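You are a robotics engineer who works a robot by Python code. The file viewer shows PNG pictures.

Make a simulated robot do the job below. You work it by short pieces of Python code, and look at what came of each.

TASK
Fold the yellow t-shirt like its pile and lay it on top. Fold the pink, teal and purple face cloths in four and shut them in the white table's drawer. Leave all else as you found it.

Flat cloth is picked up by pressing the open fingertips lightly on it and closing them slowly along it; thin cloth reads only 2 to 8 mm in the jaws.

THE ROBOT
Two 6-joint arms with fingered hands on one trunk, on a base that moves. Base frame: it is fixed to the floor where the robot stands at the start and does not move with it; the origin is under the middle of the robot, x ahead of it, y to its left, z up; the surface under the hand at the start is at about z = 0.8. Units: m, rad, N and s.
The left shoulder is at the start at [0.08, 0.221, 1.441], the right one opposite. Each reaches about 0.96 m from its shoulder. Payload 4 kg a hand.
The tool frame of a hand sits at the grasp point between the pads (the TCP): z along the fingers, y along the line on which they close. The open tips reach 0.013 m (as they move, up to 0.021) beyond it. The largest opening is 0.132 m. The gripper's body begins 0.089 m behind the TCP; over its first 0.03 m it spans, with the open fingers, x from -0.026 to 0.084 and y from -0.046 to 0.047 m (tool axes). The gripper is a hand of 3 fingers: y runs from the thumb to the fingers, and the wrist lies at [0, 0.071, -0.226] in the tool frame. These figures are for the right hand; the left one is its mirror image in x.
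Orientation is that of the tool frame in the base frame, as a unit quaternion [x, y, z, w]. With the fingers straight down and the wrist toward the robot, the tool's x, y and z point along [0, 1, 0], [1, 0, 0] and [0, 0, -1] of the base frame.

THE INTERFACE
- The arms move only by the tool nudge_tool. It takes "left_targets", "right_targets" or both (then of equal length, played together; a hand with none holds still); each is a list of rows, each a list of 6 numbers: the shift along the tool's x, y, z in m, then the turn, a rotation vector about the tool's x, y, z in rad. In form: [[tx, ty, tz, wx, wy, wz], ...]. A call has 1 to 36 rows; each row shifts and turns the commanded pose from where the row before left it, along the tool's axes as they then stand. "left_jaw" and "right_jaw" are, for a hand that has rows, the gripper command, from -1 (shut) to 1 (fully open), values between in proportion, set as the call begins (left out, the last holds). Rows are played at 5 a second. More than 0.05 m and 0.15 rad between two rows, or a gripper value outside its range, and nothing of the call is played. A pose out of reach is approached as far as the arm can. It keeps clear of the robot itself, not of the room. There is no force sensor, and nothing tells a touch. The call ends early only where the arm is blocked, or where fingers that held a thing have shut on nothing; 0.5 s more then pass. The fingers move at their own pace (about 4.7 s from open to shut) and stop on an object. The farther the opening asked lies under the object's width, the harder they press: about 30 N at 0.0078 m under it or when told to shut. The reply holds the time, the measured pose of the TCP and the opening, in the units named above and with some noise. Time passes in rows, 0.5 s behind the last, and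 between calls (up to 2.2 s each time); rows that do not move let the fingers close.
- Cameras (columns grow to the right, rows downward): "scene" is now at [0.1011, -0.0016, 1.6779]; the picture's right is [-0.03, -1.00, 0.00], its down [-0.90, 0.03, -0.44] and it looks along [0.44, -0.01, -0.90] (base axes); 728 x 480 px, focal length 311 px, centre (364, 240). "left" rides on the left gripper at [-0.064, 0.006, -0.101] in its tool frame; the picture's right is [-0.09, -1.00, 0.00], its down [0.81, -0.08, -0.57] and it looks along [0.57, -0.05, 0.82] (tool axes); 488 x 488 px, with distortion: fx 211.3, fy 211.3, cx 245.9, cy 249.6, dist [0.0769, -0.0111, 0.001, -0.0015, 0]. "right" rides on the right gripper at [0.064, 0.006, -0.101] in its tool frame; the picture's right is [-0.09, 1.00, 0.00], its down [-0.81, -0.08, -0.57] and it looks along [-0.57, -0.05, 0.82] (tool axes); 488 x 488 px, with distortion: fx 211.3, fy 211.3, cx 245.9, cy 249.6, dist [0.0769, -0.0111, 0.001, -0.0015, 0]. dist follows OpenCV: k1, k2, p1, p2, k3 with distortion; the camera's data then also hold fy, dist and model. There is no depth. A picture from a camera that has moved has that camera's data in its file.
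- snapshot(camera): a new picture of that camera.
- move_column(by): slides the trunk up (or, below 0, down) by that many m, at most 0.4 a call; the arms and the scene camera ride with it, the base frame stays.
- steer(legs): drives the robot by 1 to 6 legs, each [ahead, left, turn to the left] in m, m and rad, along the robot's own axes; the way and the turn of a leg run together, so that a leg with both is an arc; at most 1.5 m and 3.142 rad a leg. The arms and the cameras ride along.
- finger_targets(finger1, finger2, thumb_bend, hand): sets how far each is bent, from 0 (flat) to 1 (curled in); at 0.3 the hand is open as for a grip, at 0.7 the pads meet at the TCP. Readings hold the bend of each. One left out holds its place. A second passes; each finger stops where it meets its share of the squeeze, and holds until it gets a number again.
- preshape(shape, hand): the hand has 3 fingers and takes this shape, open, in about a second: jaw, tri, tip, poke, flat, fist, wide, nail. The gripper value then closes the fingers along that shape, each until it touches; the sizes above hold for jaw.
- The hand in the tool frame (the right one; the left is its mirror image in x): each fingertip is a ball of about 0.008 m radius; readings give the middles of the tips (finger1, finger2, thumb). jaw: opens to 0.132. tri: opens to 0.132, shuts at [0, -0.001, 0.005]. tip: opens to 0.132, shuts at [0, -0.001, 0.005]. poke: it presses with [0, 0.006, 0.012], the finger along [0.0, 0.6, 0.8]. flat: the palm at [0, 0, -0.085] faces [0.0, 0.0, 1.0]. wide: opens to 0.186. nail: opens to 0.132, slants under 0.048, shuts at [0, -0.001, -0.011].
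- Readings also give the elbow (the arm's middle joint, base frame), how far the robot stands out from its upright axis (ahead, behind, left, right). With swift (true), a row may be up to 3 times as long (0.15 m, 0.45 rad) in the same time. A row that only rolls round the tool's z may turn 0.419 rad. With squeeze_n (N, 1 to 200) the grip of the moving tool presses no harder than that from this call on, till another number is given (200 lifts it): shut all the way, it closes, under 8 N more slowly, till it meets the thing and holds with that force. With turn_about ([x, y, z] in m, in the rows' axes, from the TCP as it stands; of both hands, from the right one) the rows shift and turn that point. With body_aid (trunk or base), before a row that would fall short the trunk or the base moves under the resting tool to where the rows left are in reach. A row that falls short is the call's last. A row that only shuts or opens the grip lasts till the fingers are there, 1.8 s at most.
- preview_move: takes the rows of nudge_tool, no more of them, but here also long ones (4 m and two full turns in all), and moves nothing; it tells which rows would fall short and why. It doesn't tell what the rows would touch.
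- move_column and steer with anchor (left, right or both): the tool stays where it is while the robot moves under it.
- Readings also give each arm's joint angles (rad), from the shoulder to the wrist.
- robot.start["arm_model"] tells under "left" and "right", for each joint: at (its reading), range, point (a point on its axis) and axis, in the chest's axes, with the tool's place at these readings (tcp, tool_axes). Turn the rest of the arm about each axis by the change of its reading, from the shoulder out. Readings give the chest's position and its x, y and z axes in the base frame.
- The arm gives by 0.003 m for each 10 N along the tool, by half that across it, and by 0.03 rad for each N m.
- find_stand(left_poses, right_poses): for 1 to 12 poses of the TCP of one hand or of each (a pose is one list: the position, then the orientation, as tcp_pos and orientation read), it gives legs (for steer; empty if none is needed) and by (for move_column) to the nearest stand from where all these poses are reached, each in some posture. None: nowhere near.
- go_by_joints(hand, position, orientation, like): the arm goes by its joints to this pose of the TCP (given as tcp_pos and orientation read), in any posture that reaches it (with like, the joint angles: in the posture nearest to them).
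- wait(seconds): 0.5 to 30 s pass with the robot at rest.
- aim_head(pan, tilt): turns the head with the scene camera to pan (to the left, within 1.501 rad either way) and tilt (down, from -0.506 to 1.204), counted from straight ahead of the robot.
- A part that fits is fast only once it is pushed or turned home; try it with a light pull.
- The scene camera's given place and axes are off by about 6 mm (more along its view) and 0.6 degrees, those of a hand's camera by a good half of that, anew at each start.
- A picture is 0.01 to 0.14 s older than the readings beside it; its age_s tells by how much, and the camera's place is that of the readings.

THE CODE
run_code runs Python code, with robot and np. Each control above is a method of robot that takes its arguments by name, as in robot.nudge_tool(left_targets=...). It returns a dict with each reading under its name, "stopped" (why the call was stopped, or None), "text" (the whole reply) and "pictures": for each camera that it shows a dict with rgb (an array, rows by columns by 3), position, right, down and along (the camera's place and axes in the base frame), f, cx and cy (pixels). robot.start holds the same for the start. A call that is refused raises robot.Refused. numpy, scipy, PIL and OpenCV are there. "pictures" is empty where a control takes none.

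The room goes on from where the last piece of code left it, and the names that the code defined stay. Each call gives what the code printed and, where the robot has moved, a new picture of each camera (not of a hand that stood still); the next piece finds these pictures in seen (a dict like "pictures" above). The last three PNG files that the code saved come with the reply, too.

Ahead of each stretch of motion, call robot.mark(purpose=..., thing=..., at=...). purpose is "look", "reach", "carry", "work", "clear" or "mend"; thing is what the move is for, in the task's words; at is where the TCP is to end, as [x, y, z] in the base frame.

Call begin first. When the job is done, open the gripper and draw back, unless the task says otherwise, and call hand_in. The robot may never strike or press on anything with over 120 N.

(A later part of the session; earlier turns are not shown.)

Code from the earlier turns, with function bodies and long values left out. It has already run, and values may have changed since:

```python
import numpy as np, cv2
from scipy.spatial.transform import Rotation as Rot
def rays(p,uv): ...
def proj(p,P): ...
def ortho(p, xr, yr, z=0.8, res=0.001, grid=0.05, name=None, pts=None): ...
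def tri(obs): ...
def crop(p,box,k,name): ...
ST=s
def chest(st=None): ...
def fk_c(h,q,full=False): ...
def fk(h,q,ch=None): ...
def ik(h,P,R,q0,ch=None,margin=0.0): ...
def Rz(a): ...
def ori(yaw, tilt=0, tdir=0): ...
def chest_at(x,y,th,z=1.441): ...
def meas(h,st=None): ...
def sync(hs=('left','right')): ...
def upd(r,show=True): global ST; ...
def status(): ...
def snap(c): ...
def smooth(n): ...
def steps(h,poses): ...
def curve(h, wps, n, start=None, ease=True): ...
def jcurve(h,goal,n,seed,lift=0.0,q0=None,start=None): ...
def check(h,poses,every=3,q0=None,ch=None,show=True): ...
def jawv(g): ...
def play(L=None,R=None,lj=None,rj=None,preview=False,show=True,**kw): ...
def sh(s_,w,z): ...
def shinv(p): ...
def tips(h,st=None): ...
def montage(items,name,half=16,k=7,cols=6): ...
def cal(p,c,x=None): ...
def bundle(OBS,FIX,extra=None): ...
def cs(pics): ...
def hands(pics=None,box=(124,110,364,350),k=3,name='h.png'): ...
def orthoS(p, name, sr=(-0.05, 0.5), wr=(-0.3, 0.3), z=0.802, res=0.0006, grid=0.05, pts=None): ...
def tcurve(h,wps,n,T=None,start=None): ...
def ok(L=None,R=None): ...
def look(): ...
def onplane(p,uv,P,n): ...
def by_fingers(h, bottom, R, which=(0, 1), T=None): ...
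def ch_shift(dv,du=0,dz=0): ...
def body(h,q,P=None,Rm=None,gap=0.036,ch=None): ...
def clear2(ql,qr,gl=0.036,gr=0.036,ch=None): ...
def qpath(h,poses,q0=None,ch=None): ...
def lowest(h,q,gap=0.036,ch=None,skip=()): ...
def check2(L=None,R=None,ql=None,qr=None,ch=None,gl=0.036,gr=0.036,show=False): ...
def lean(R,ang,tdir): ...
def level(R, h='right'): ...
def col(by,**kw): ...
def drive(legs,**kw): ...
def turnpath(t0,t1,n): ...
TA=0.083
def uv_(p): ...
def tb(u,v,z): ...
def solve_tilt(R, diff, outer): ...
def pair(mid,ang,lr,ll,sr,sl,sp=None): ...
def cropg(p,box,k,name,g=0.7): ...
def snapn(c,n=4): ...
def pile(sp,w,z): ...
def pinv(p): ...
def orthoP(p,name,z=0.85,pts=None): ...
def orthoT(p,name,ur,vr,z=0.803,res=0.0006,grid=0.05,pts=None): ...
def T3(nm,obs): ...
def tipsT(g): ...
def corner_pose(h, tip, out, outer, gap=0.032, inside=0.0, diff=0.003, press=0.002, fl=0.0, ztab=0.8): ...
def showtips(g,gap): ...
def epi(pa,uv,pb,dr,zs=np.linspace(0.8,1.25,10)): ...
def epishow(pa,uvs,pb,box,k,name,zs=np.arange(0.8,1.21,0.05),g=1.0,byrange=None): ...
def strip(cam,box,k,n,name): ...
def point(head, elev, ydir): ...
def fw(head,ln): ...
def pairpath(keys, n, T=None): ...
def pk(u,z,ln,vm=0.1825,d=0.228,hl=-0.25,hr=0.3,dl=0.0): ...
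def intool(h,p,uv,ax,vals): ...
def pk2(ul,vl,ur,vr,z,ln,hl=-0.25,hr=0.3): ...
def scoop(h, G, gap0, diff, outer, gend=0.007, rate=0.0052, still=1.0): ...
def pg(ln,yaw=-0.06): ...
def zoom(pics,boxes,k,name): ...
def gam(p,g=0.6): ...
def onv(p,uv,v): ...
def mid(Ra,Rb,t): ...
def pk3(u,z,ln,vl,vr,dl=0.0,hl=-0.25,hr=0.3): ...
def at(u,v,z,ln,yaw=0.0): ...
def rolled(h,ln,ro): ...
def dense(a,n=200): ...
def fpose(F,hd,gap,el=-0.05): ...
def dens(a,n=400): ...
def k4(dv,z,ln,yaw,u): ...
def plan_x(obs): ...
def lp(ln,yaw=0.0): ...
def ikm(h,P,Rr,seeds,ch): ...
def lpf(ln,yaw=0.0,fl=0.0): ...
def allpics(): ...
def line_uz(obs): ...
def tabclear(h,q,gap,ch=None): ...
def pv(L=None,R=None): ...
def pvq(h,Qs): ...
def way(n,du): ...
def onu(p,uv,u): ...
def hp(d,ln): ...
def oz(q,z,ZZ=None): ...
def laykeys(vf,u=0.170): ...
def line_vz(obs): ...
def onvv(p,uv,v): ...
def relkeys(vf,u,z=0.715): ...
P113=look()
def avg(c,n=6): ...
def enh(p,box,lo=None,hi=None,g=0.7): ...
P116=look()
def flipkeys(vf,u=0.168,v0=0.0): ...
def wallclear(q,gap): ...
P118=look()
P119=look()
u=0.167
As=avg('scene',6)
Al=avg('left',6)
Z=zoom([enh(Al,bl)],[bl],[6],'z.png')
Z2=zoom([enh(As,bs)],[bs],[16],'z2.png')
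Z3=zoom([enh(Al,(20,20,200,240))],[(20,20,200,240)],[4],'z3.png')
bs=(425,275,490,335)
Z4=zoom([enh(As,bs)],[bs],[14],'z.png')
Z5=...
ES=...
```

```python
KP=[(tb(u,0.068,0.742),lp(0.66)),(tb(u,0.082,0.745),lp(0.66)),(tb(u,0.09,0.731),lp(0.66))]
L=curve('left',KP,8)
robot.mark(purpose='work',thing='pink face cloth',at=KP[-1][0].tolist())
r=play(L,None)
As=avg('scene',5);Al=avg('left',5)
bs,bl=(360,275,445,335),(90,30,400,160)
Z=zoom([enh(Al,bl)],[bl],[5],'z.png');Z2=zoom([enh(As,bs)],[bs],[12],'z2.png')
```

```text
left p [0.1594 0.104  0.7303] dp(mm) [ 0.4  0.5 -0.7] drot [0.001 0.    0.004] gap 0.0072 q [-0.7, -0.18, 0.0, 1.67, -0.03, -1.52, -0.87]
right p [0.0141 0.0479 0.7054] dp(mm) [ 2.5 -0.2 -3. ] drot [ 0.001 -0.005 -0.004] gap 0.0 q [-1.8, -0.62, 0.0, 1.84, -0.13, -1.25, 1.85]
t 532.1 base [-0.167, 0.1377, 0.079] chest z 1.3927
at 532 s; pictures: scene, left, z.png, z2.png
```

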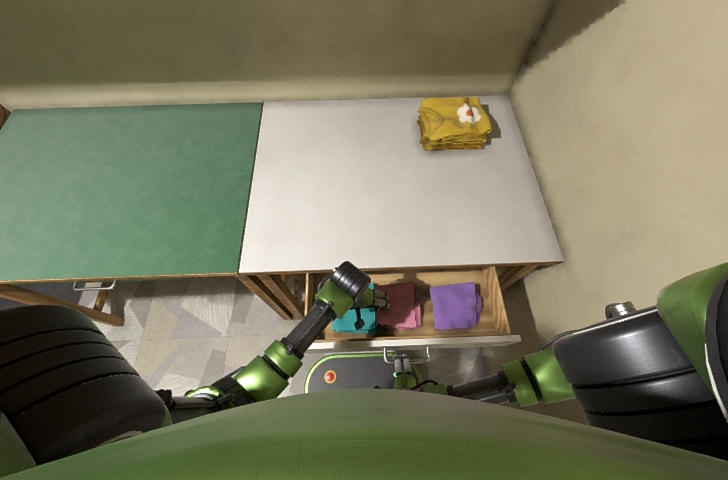

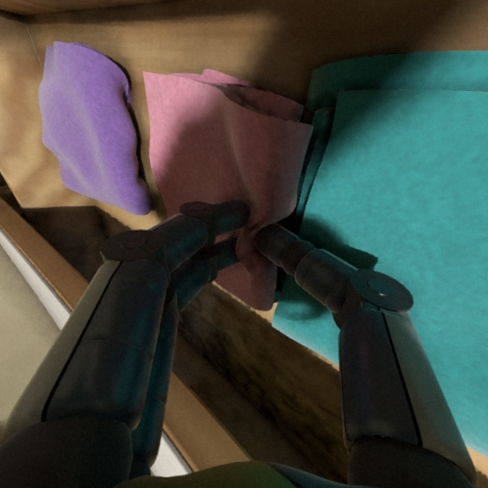

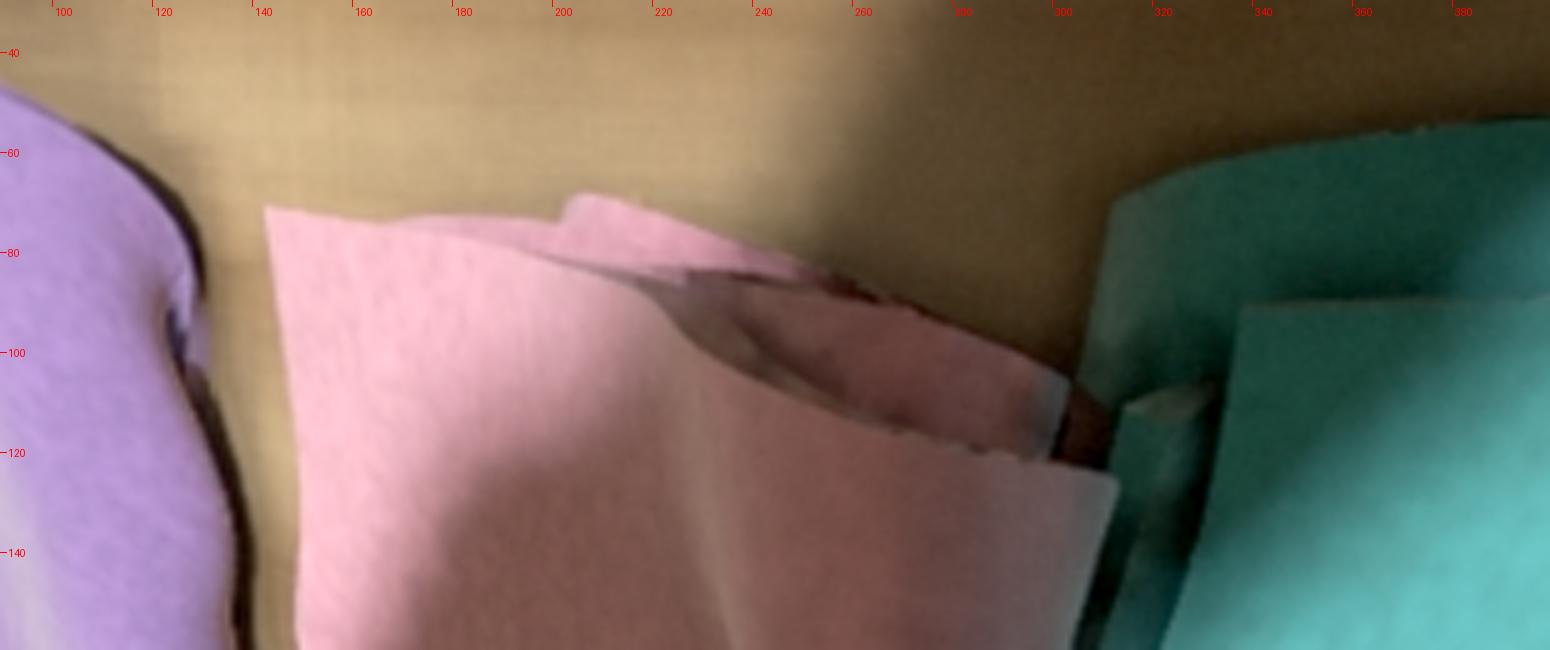

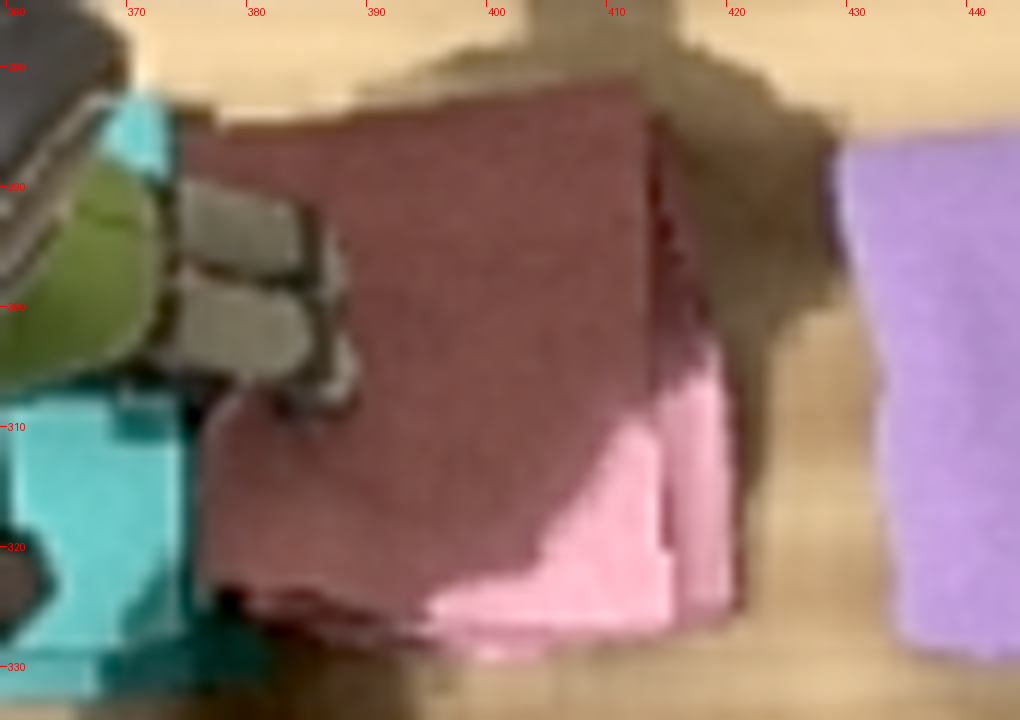

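```python
def lr(ln,phi,fl=0.0): return lean(lp(ln)@Rot.from_rotvec([0,0,phi]).as_matrix(),fl,TA)
print(np.round(Rz(-TA)@lr(0.6,-np.pi/2),2));print(np.round(Rz(-TA)@lr(0.6,-np.pi,0.15),2))
for v,z,ln in [(0.08,0.89,0.7),(0.12,0.89,0.6),(0.12,0.89,0.45)]:
    q=np.array(ST['left_joint angles'],float);out=[]
    for phi in np.linspace(0,-np.pi,7):
        q,e=ik('left',tb(0.165,v,z),lr(ln,phi),q);out.append((round(q[0],2),round(q[5],2),round(q[6],2),round(e,3)))
    print(v,z,ln,[tuple(float(x) for x in o) for o in out])
for v,z,ln in [(0.12,0.83,0.5),(0.16,0.78,0.55),(0.205,0.74,0.55),(0.0,0.82,0.5),(0.055,0.722,0.6),(-0.09,0.72,0.6),(-0.17,0.82,0.5)]:
    print(v,z,ln,ikm('left',tb(0.163,v,z),lr(ln,-np.pi,0.15),[q],None))
```

```text
[[ 0.    1.    0.  ]
 [ 0.83 -0.   -0.56]
 [-0.56  0.   -0.83]]
[[-0.99  0.08  0.12]
 [ 0.    0.83 -0.56]
 [-0.15 -0.56 -0.82]]
0.08 0.89 0.7 [(-0.69, -1.95, -0.87, 0.0), (-0.62, -2.01, -0.43, 0.029), (-0.56, -2.01, 0.08, 0.041), (-0.47, -2.01, 0.57, 0.02), (-0.37, -1.88, 0.99, 0.0), (-0.34, -1.59, 1.35, 0.0), (-0.36, -1.23, 1.72, 0.0)]
0.12 0.89 0.6 [(-0.64, -2.01, -0.96, 0.005), (-0.57, -2.01, -0.49, 0.049), (-0.53, -2.01, 0.05, 0.064), (-0.45, -2.01, 0.59, 0.045), (-0.3, -2.0, 1.04, 0.0), (-0.26, -1.7, 1.41, 0.0), (-0.26, -1.35, 1.78, 0.0)]
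0.12 0.89 0.45 [(-0.71, -2.01, -0.94, 0.031), (-0.64, -2.01, -0.43, 0.073), (-0.61, -2.01, 0.16, 0.083), (-0.53, -2.01, 0.72, 0.056), (-0.38, -2.01, 1.17, 0.001), (-0.34, -1.7, 1.54, 0.0), (-0.35, -1.34, 1.92, 0.0)]
0.12 0.83 0.5 ([-0.36, -0.41, 0.0, 1.96, 1.18, -1.17, 1.56], np.float64(0.0))
0.16 0.78 0.55 ([-0.15, -0.4, 0.0, 1.79, 1.29, -1.32, 1.3], np.float64(0.0))
0.205 0.74 0.55 ([0.06, -0.37, 0.0, 1.64, 1.27, -1.48, 1.13], np.float64(0.0))
0.0 0.82 0.5 ([-0.75, -0.23, 0.0, 1.8, 1.06, -0.83, 1.78], np.float64(0.0))
0.055 0.722 0.6 ([-0.54, -0.25, 0.0, 1.46, 1.49, -0.94, 1.17], np.float64(0.0))
-0.09 0.72 0.6 ([-0.9, 0.01, 0.0, 1.2, 1.61, -0.6, 1.18], np.float64(0.0))
-0.17 0.82 0.5 ([-1.05, 0.13, 0.0, 1.42, 0.88, -0.57, 2.01], np.float64(0.0))
at 532 s; pictures: none, as the robot has not moved
```

```python
sync(('left',))
HA=(tb(0.165,0.055,0.893),lp(0.88));HB=(tb(0.163,0.03,0.885),lr(0.5,-np.pi,0.15))
LA=curve('left',[(tb(0.167,0.072,0.785),lp(0.7)),HA],11)
qa,e=ik('left',*HA,np.array(ST['left_joint angles']));qb,e2=ik('left',*HB,np.array([-0.6,-0.3,0,1.9,1.0,-1.1,1.9]));print(qa.round(2),qb.round(2),e,e2)
n=24;LB=[]
for t in smooth(n):
    Rk=fk('left',qa+(qb-qa)*t)[1];LB.append((HA[0]+(HB[0]-HA[0])*t+[0,0,0.008*np.sin(np.pi*t)],Rk))
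check2(LA+LB,None,gl=0.007,gr=0.0);pv(LA+LB,None)
print(np.linalg.norm(steps('left',LA+LB)[:,3:],axis=1).round(3))
print([np.round(Rz(-TA)@x[1][:,2],2).tolist() for x in LB[::3]])
Q,E=qpath('left',LA+LB,np.array(ST['left_joint angles']),None);print(min(tabclear('left',q,0.007) for q in Q),min(wallclear(q,0.007) for q in Q),Q[:,5].round(2))
```

```text
[-0.66 -0.18  0.    2.08  0.15 -1.78 -0.87] [-0.67 -0.29  0.    2.04  0.98 -0.99  1.92] 3.580765849013109e-09 4.11688001421583e-09
left err 0.0mm@16 dq 0.15 margin 0.23(j5) low (0.715, 'tip') umax 0.234 vmin 0.001 top 0.00 end [-0.67, -0.29, 0.0, 2.04, 0.98, -0.99, 1.92]
clearance (0.108, 'palm', 'wrist') @ 23
['every row is in reach']
[0.003 0.008 0.013 0.015 0.029 0.033 0.033 0.033 0.03  0.018 0.006 0.022
 0.068 0.113 0.138 0.139 0.141 0.143 0.144 0.146 0.148 0.149 0.151 0.152
 0.154 0.155 0.157 0.158 0.159 0.161 0.162 0.163 0.137 0.082 0.028]
[[0.01, -0.78, -0.63], [0.2, -0.81, -0.55], [0.41, -0.78, -0.48], [0.57, -0.67, -0.48], [0.63, -0.54, -0.56], [0.58, -0.44, -0.69], [0.41, -0.41, -0.81], [0.19, -0.46, -0.87]]
(0.061, 'palm') (0.038, 'front', 'cam') [-1.52 -1.55 -1.59 -1.63 -1.66 -1.69 -1.71 -1.74 -1.76 -1.78 -1.78 -1.77
 -1.75 -1.7  -1.65 -1.59 -1.53 -1.48 -1.42 -1.37 -1.32 -1.27 -1.23 -1.19
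 -1.15 -1.12 -1.1  -1.07 -1.05 -1.03 -1.02 -1.01 -1.   -0.99 -0.99]
at 532 s; pictures: scene
```

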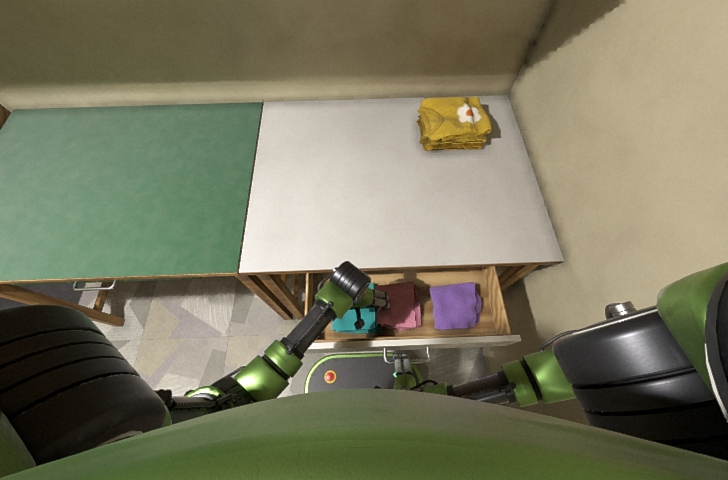

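```python
LA=curve('left',[(tb(0.167,0.072,0.785),lp(0.7)),HA],10)
n=27;LB=[]
for t in smooth(n):
    Rk=fk('left',qa+(qb-qa)*t)[1];LB.append((HA[0]+(HB[0]-HA[0])*t+Rz(TA)@np.array([-0.02,0,0.012])*np.sin(np.pi*t),Rk))
LL=LA[:-1]+LB
pv(LL,None);print(np.linalg.norm(steps('left',LL)[:,3:],axis=1).max())
robot.mark(purpose='mend',thing='pink face cloth',at=HB[0].tolist())
r=play(LL,None)
P123=look()
Ar=avg('right',3)
Z=zoom([gam(P123['scene'],0.7),gam(P123['left'],0.7),enh(Ar,(400,150,488,400))],[(320,250,490,350),(100,30,420,330),(400,150,488,400)],[4,2,3],'z.png')
```

```text
['every row is in reach']
0.14285619176679581
left p [0.1591 0.0427 0.8851] dp(mm) [-0.9 -0.7  0.1] drot [ 0.003 -0.003 -0.   ] gap 0.0068 q [-0.69, -0.29, 0.0, 2.05, 0.96, -0.98, 1.93]
right p [0.014  0.0479 0.7054] dp(mm) [ 2.4 -0.2 -3. ] drot [ 0.001 -0.005 -0.004] gap 0.0 q [-1.8, -0.62, 0.0, 1.84, -0.13, -1.25, 1.85]
t 539.7 base [-0.167, 0.1377, 0.079] chest z 1.3927
at 540 s; pictures: scene, left, z.png
```

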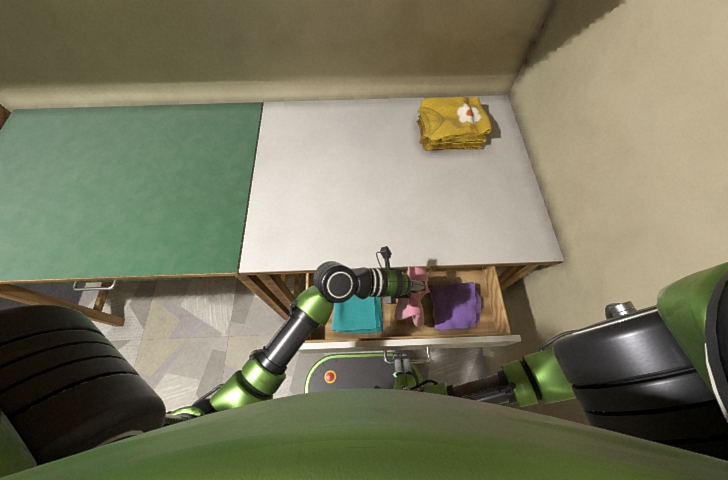

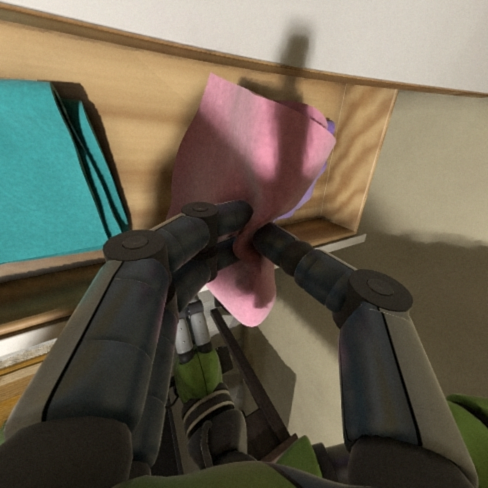

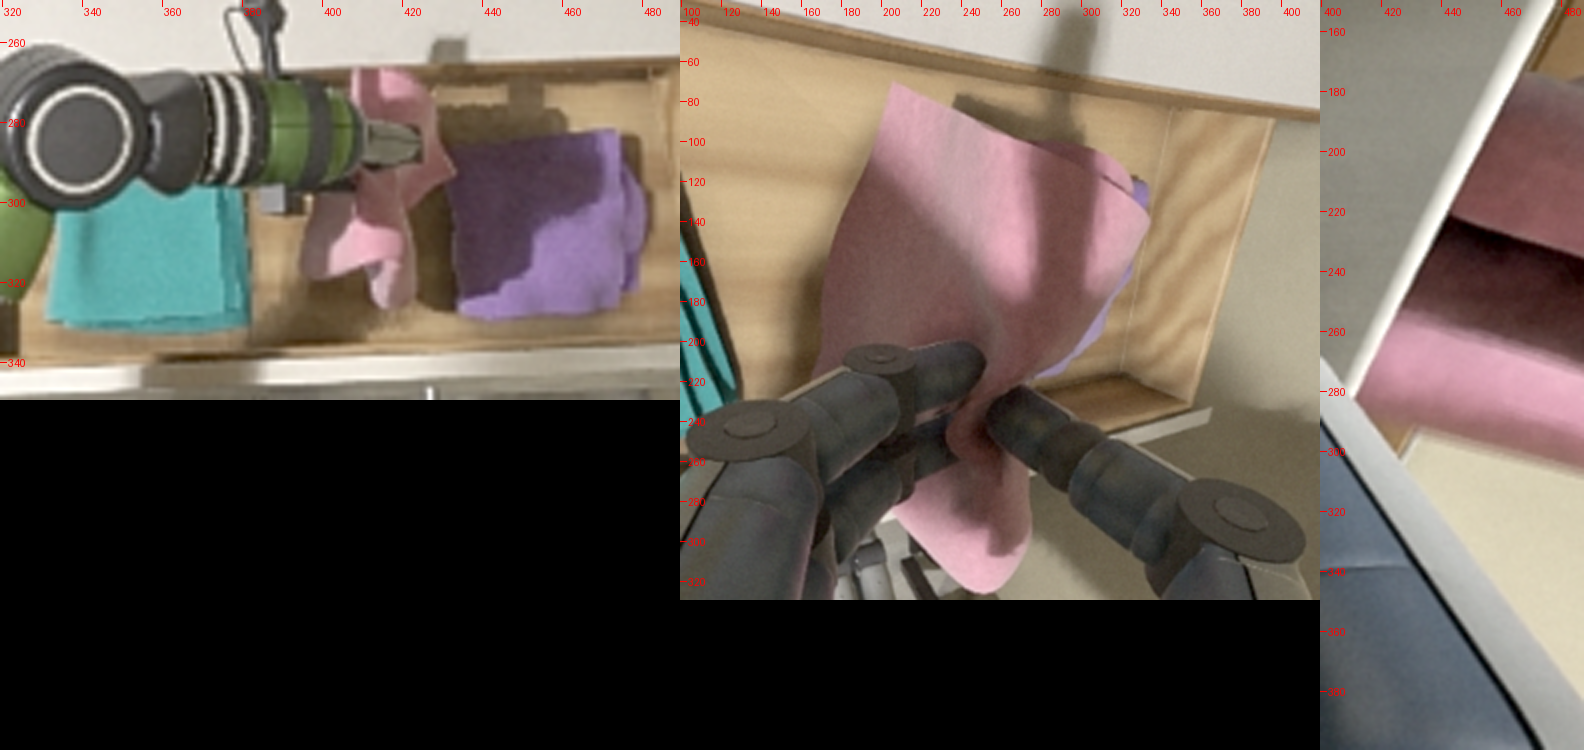

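```python
As=avg('scene',5);Al=avg('left',5)
bs,bl=(385,258,440,333),(160,60,345,335)
Z=zoom([enh(As,bs),enh(Al,bl)],[bs,bl],[12,3],'z.png')
print(uv_(meas('left')[0]),uv_(np.array(Al['position'])))
```

```text
[0.162 0.029 0.885] [0.211 0.083 0.976]
at 542 s; pictures: z.png
```

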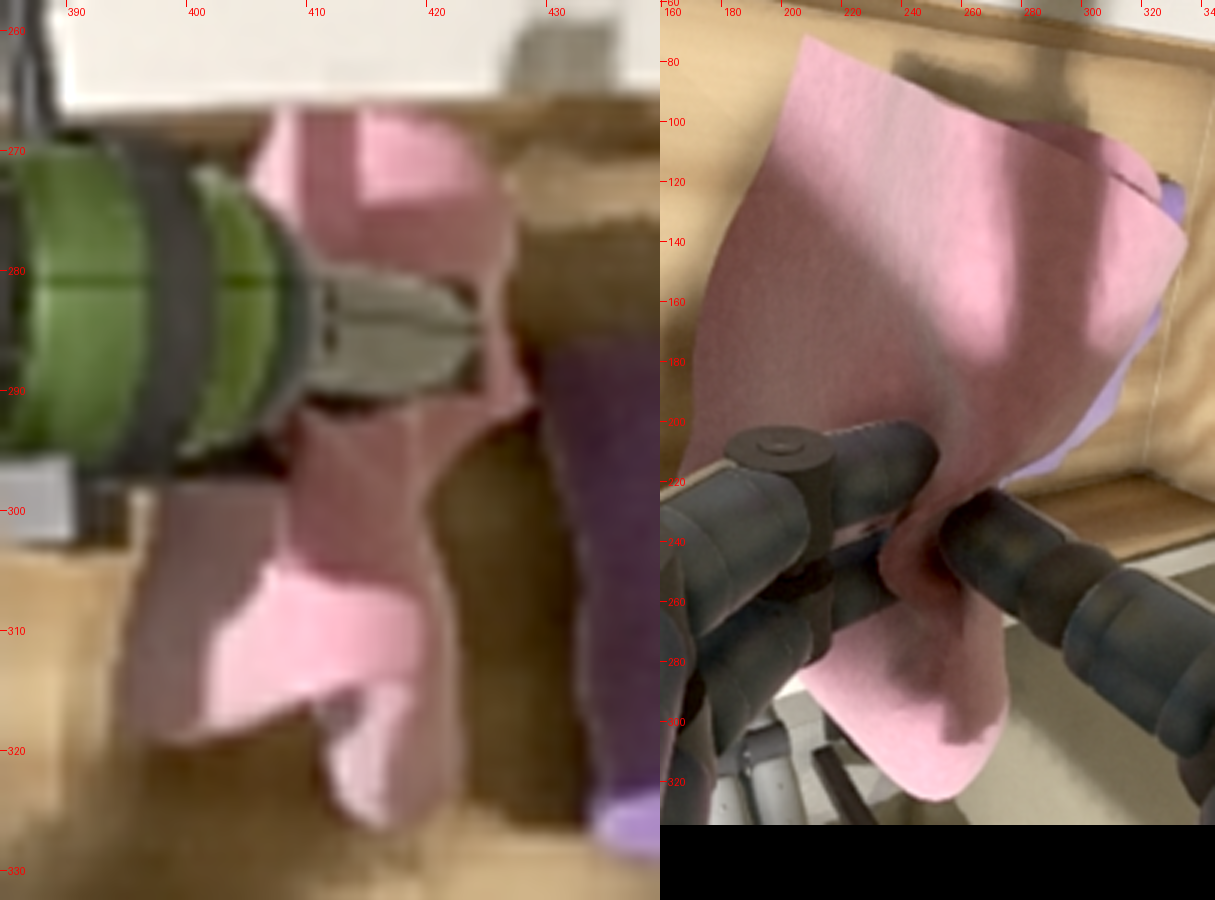

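```python
for nm,q in [('L far corner',(806,35)),('L hem mid',(695,350)),('spine far',(1187,243)),('s L near',(115,735)),('s L hem',(145,500)),('s R near',(380,828)),('s R near2',(460,780)),('s R mid',(530,400))]:
    print(nm,[oz(q,z) for z in (0.86,0.80,0.775)])
Zr=zoom([enh(Ar,(400,150,488,400))],[(400,150,488,400)],[3],'z3.png')
for q in [(205,70),(130,215),(85,310),(35,400),(95,430),(260,90),(260,470)]: print(q,[onu(*Zr(*q),u_)[1:].round(3).tolist() for u_ in (0.09,0.11,0.13)])
```

```text
L far corner [[0.236, 0.039, 0.86], [0.249, 0.016, 0.8], [0.255, 0.006, 0.775]]
L hem mid [[0.194, 0.062, 0.86], [0.185, 0.051, 0.8], [0.181, 0.046, 0.775]]
spine far [[0.21, -0.05, 0.86], [0.209, -0.12, 0.8], [0.209, -0.148, 0.775]]
s L near [[0.099, 0.067, 0.86], [0.111, 0.06, 0.8], [0.116, 0.058, 0.775]]
s L hem [[0.148, 0.057, 0.86], [0.164, 0.05, 0.8], [0.17, 0.047, 0.775]]
s R near [[0.079, 0.014, 0.86], [0.089, 0.004, 0.8], [0.094, -0.0, 0.775]]
s R near2 [[0.088, -0.003, 0.86], [0.099, -0.015, 0.8], [0.104, -0.02, 0.775]]
s R mid [[0.167, -0.027, 0.86], [0.184, -0.041, 0.8], [0.192, -0.046, 0.775]]
(205, 70) [[0.07, 0.775], [0.064, 0.775], [0.059, 0.775]]
(130, 215) [[0.045, 0.775], [0.036, 0.775], [0.027, 0.775]]
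(85, 310) [[0.024, 0.775], [0.012, 0.775], [0.0, 0.775]]
(35, 400) [[-0.0, 0.774], [-0.016, 0.774], [-0.031, 0.774]]
(95, 430) [[-0.003, 0.785], [-0.018, 0.786], [-0.034, 0.788]]
(260, 90) [[0.068, 0.781], [0.062, 0.782], [0.056, 0.783]]
(260, 470) [[0.002, 0.806], [-0.014, 0.811], [-0.029, 0.815]]
at 542 s; pictures: z3.png
```

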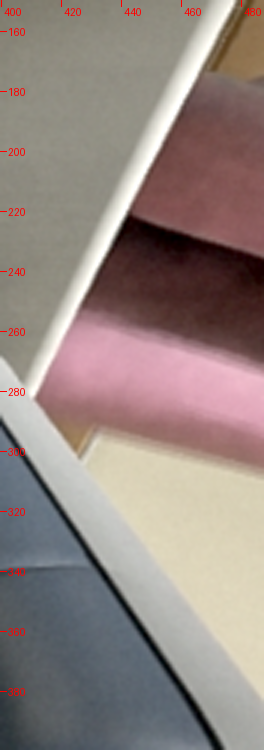

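```python
HC=(tb(0.160,-0.03,0.85),lr(1.05,-np.pi,0.12))
L=curve('left',[HC],9)
check2(L,None,gl=0.007,gr=0.0);pv(L,None)
Q,E=qpath('left',L,np.array(ST['left_joint angles']),None);print(min(tabclear('left',q,0.007) for q in Q),min(wallclear(q,0.007) for q in Q))
for k in [(tb(0.16,-0.03,0.80),lr(1.05,-np.pi,0.12)),(tb(0.16,0.02,0.775),lr(0.9,-np.pi,0.13)),(tb(0.16,0.088,0.728),lr(0.62,-np.pi,0.15))]:
    q,e=ik('left',*k,Q[-1]);print(q.round(2),round(e,4),tabclear('left',q,0.007),wallclear(q,0.007),clear2(q,np.array(ST['right_joint angles']),0.007,0.0,None))
```

```text
left err 0.0mm@1 dq 0.15 margin 0.54(j3) low (0.822, 'finger') umax 0.239 vmin -0.048 top 0.00 end [-0.64, -0.2, 0.0, 1.53, 1.94, -1.03, 1.05]
clearance (0.133, 'finger', 'finger') @ 7
['every row is in reach']
(0.078, 'finger') (0.086, 'front', 'finger')
[-0.64 -0.14  0.    1.32  2.02 -1.09  0.89] 0.0 (0.047, 'cam') (0.054, 'front', 'wrist') (0.117, 'finger', 'finger')
[-0.53 -0.22  0.    1.42  1.81 -1.1   1.  ] 0.0 (0.04, 'cam') (0.057, 'front', 'wrist') (0.115, 'finger', 'tip')
[-0.42 -0.3   0.    1.51  1.48 -1.06  1.14] 0.0 (0.029, 'cam') (0.052, 'front', 'palm') (0.115, 'tip', 'tip')
at 542 s; pictures: scene
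```

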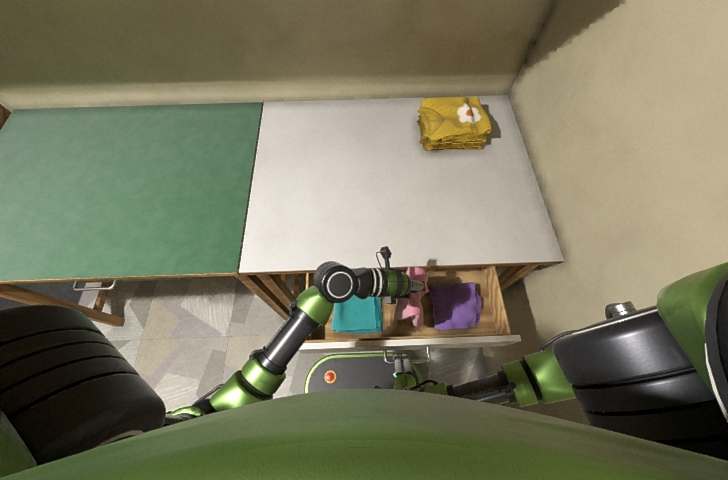

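```python
r=play(L,None)
As=avg('scene',4);Al=avg('left',4);Ar=avg('right',3)
bs,bl=(400,258,470,333),(130,50,350,335)
Z=zoom([enh(As,bs),enh(Al,bl),enh(Ar,(400,200,488,420))],[bs,bl,(400,200,488,420)],[10,3,3],'z.png')
print(uv_(meas('left')[0]),uv_(np.array(Al['position'])))
```

```text
left p [ 0.1621 -0.0171  0.85  ] dp(mm) [ 0.2 -0.5  0. ] drot [ 0.002 -0.004 -0.002] gap 0.0068 q [-0.65, -0.21, 0.0, 1.54, 1.94, -1.02, 1.05]
right p [0.0139 0.0479 0.7054] dp(mm) [ 2.3 -0.2 -3. ] drot [ 0.001 -0.005 -0.004] gap 0.0 q [-1.8, -0.62, 0.0, 1.84, -0.13, -1.25, 1.85]
t 544.4 base [-0.167, 0.1378, 0.079] chest z 1.3927
[ 0.16 -0.03  0.85] [0.217 0.059 0.9  ]
at 545 s; pictures: scene, left, z.png
```

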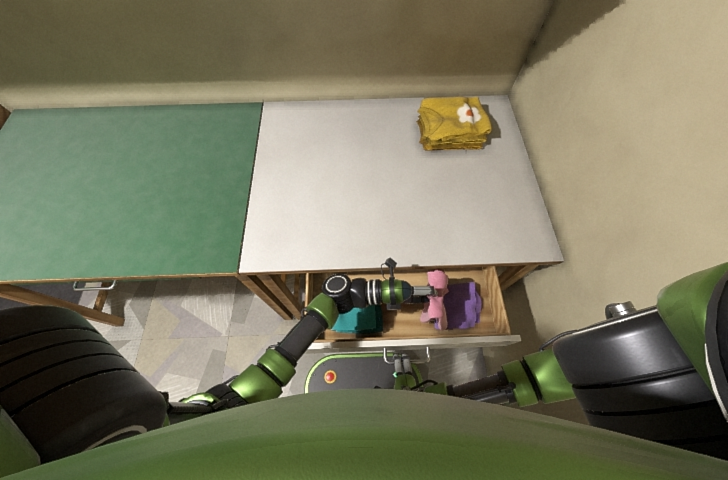

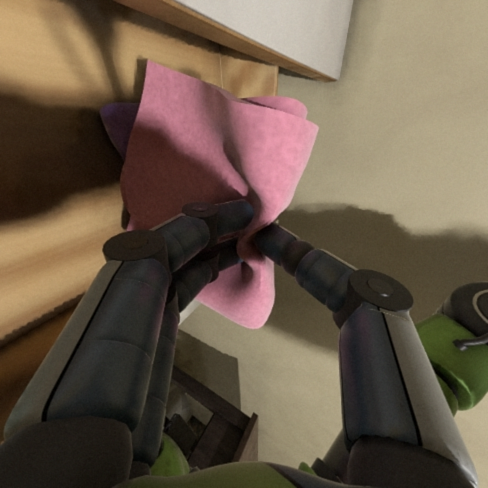

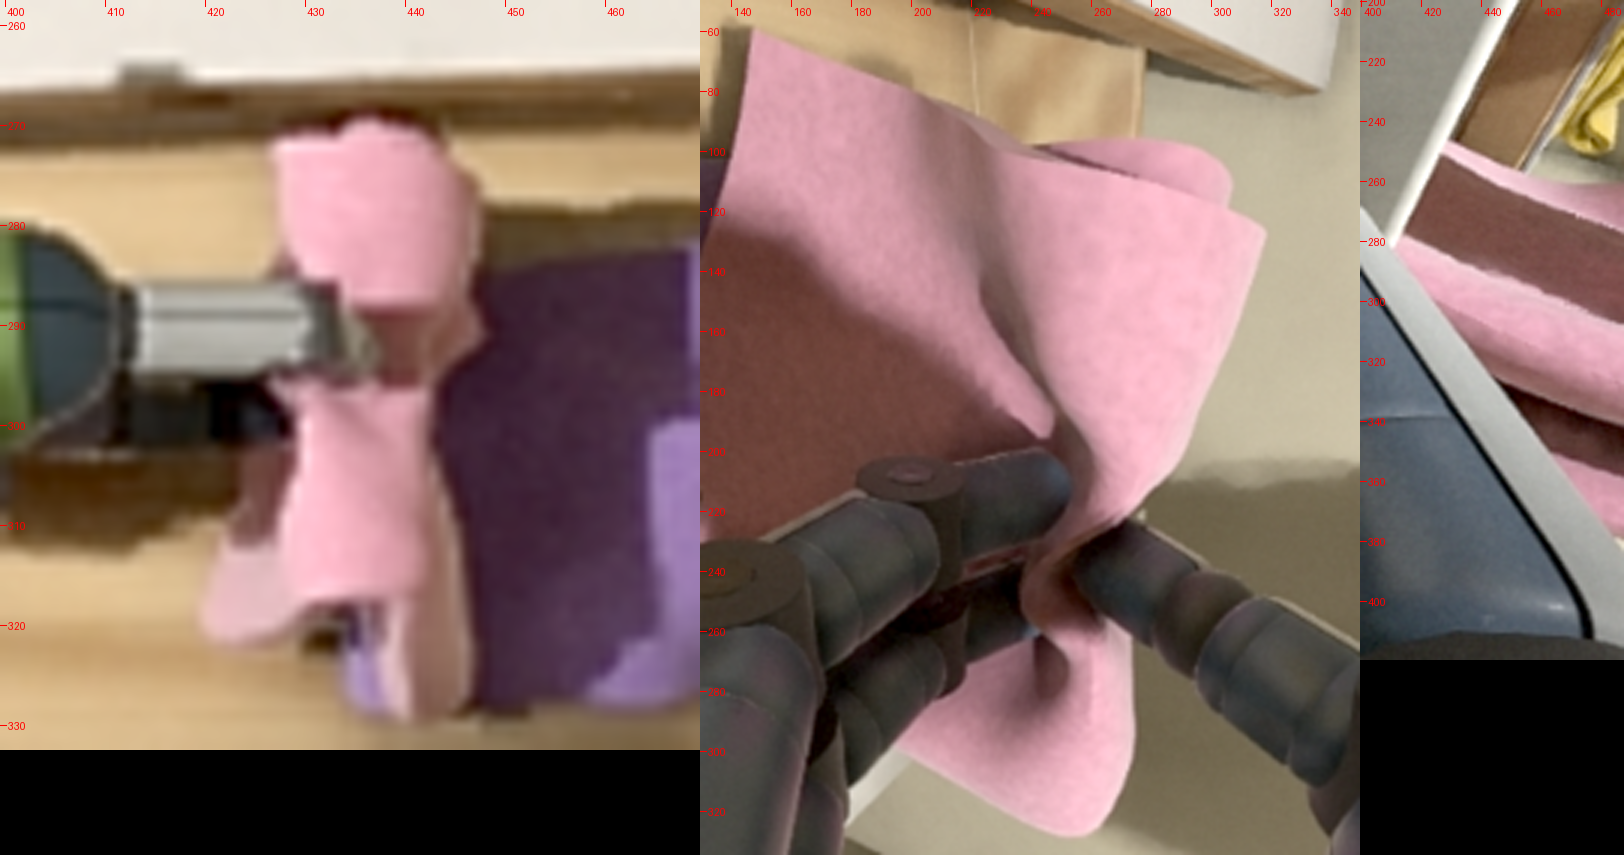

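```python
for nm,q in [('L far corner',(755,25)),('s L near',(203,625)),('s L hem',(245,470)),('s R near',(410,718)),('s R near2',(470,690)),('s R mid',(483,335))]:
    print(nm,[oz(q,z) for z in (0.80,0.76,0.74)])
print([oz(q,z,lambda x,y:(Al,(x,y))) for q in [(122,175),(128,225)] for z in (0.76,0.74)])
for q in [(1440,142),(1400,238),(1460,310),(1490,375),(1550,455),(1615,535),(1620,190),(1620,320),(1620,420)]: print(q,[onu(*Z(*q),u_)[1:].round(3).tolist() for u_ in (0.10,0.12)])
```

```text
L far corner [[0.238, -0.031, 0.8], [0.246, -0.066, 0.76], [0.25, -0.084, 0.74]]
s L near [[0.106, -0.008, 0.8], [0.114, -0.015, 0.76], [0.118, -0.019, 0.74]]
s L hem [[0.147, -0.024, 0.8], [0.157, -0.032, 0.76], [0.162, -0.036, 0.74]]
s R near [[0.08, -0.059, 0.8], [0.087, -0.069, 0.76], [0.09, -0.074, 0.74]]
s R near2 [[0.087, -0.076, 0.8], [0.094, -0.087, 0.76], [0.097, -0.092, 0.74]]
s R mid [[0.182, -0.094, 0.8], [0.194, -0.105, 0.76], [0.2, -0.111, 0.74]]
[[0.186, -0.026, 0.76], [0.182, -0.038, 0.74], [0.154, -0.018, 0.76], [0.145, -0.029, 0.74]]
(1440, 142) [[0.022, 0.773], [0.011, 0.773]]
(1400, 238) [[-0.004, 0.774], [-0.02, 0.774]]
(1460, 310) [[-0.018, 0.789], [-0.035, 0.791]]
(1490, 375) [[-0.033, 0.798], [-0.052, 0.801]]
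(1550, 455) [[-0.049, 0.813], [-0.07, 0.818]]
(1615, 535) [[-0.063, 0.828], [-0.086, 0.835]]
(1620, 190) [[0.022, 0.798], [0.01, 0.801]]
(1620, 320) [[-0.006, 0.808], [-0.021, 0.813]]
(1620, 420) [[-0.03, 0.817], [-0.049, 0.823]]
at 545 s; pictures: none, as the robot has not moved
```

```python
u=0.160
KA=[(tb(u,-0.06,0.826),lr(1.05,-np.pi,0.12)),(tb(u,-0.052,0.80),lr(1.05,-np.pi,0.12)),(tb(u,-0.02,0.785),lr(1.0,-np.pi,0.12)),(tb(u,0.02,0.772),lr(0.9,-np.pi,0.13))]
L=curve('left',KA,13)
pv(L,None)
r=play(L,None)
As=avg('scene',4);Al=avg('left',4)
bs,bl=(380,262,490,335),(80,30,350,335)
Z=zoom([enh(As,bs),enh(Al,bl)],[bs,bl],[8,3],'z.png')
```

```text
['every row is in reach']
left p [0.1575 0.0332 0.7717] dp(mm) [-0.3  0.  -0.3] drot [ 0.001 -0.001  0.   ] gap 0.0068 q [-0.53, -0.22, 0.0, 1.42, 1.81, -1.09, 0.99]
right p [0.0138 0.0479 0.7054] dp(mm) [ 2.2 -0.2 -3. ] drot [ 0.001 -0.005 -0.004] gap 0.0 q [-1.8, -0.62, 0.0, 1.83, -0.13, -1.25, 1.85]
t 547.8 base [-0.167, 0.1377, 0.079] chest z 1.3927
at 548 s; pictures: scene, left, z.png
```

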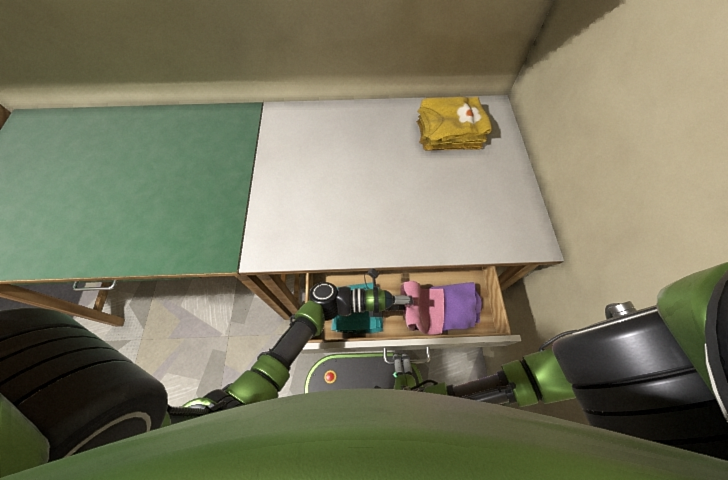

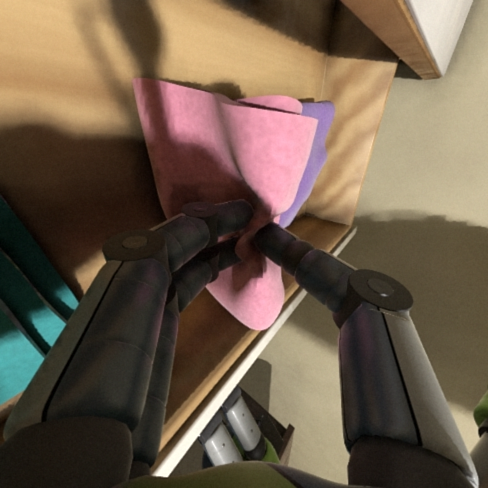

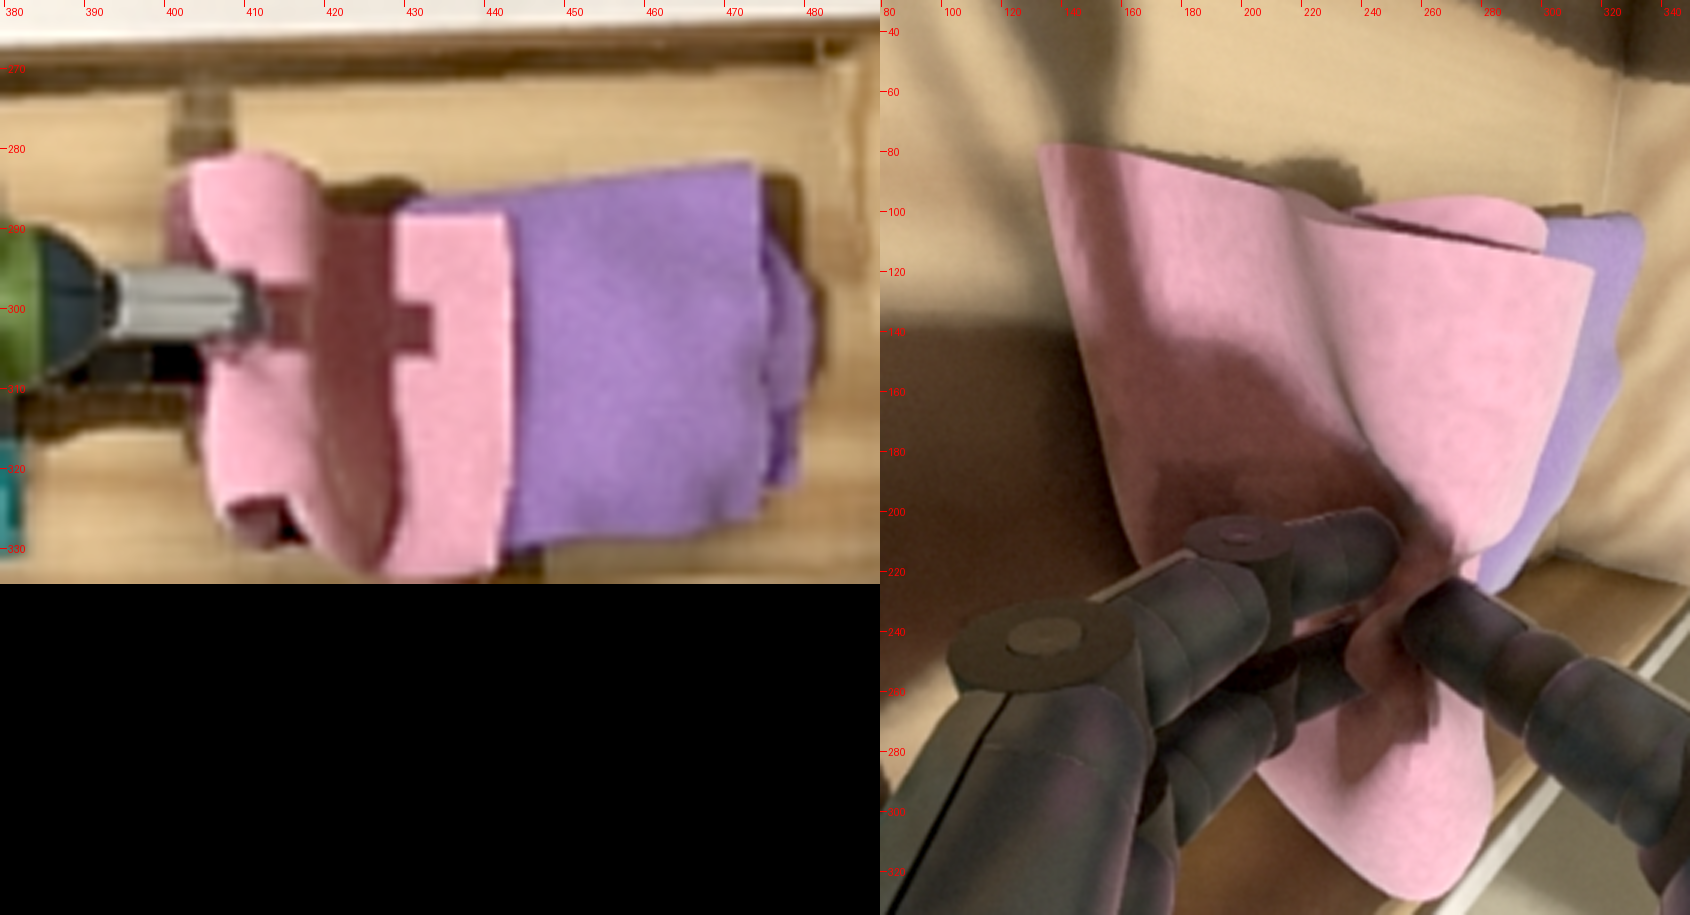

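```python
T3('lower far corner',[Z(1040,148),Z(170,182)]);T3('spine far',[Z(1593,268),Z(192,168)])
for q in [(1040,148),(1085,350),(1135,560)]: print([oz(q,z) for z in (0.69,0.70,0.71)])
print([oz(q,z) for q in [(170,182),(168,250),(200,400),(225,510),(265,545)] for z in (0.70,)])
Z2=zoom([enh(Al,(115,60,200,230),g=0.6)],[(115,60,200,230)],[6],'z2.png')
print(uv_(np.array(Al['position'])))
```

```text
lower far corner [0.236 0.022 0.696] [[1.2, -5.8], [-0.3, 0.8]]
spine far [0.212 0.026 0.802] [[-4.4, 9.5], [0.1, -0.9]]
[[0.234, 0.02, 0.69], [0.233, 0.025, 0.7], [0.232, 0.031, 0.71]]
[[0.202, 0.021, 0.69], [0.203, 0.026, 0.7], [0.204, 0.032, 0.71]]
[[0.155, 0.021, 0.69], [0.159, 0.026, 0.7], [0.163, 0.032, 0.71]]
[[0.237, 0.021, 0.7], [0.21, 0.024, 0.7], [0.152, 0.017, 0.7], [0.111, 0.011, 0.7], [0.098, -0.002, 0.7]]
[0.214 0.102 0.835]
at 548 s; pictures: z2.png
```

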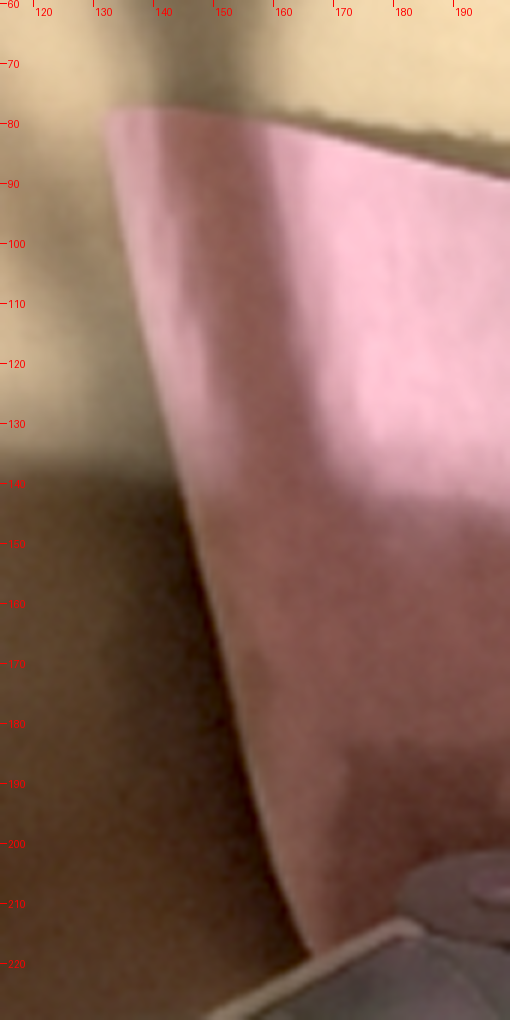

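```python
KB=[(tb(u,0.06,0.757),lr(0.76,-np.pi,0.14)),(tb(u,0.088,0.732),lr(0.64,-np.pi,0.15))]
L=curve('left',KB,9)
pv(L,None)
r=play(L,None)
As=avg('scene',4);Al=avg('left',4)
bs,bl=(350,262,460,335),(80,30,380,335)
Z=zoom([enh(As,bs),enh(Al,bl)],[bs,bl],[8,3],'z.png')
```

```text
['every row is in reach']
left p [0.1523 0.101  0.7322] dp(mm) [0.1 0.  0.2] drot [-0.001 -0.004  0.002] gap 0.0068 q [-0.41, -0.31, 0.0, 1.52, 1.5, -1.07, 1.13]
right p [0.0138 0.0479 0.7054] dp(mm) [ 2.2 -0.2 -3. ] drot [ 0.001 -0.005 -0.004] gap 0.0 q [-1.8, -0.62, 0.0, 1.83, -0.13, -1.25, 1.85]
t 550.2 base [-0.167, 0.1377, 0.079] chest z 1.3927
at 550 s; pictures: scene, left, z.png
```

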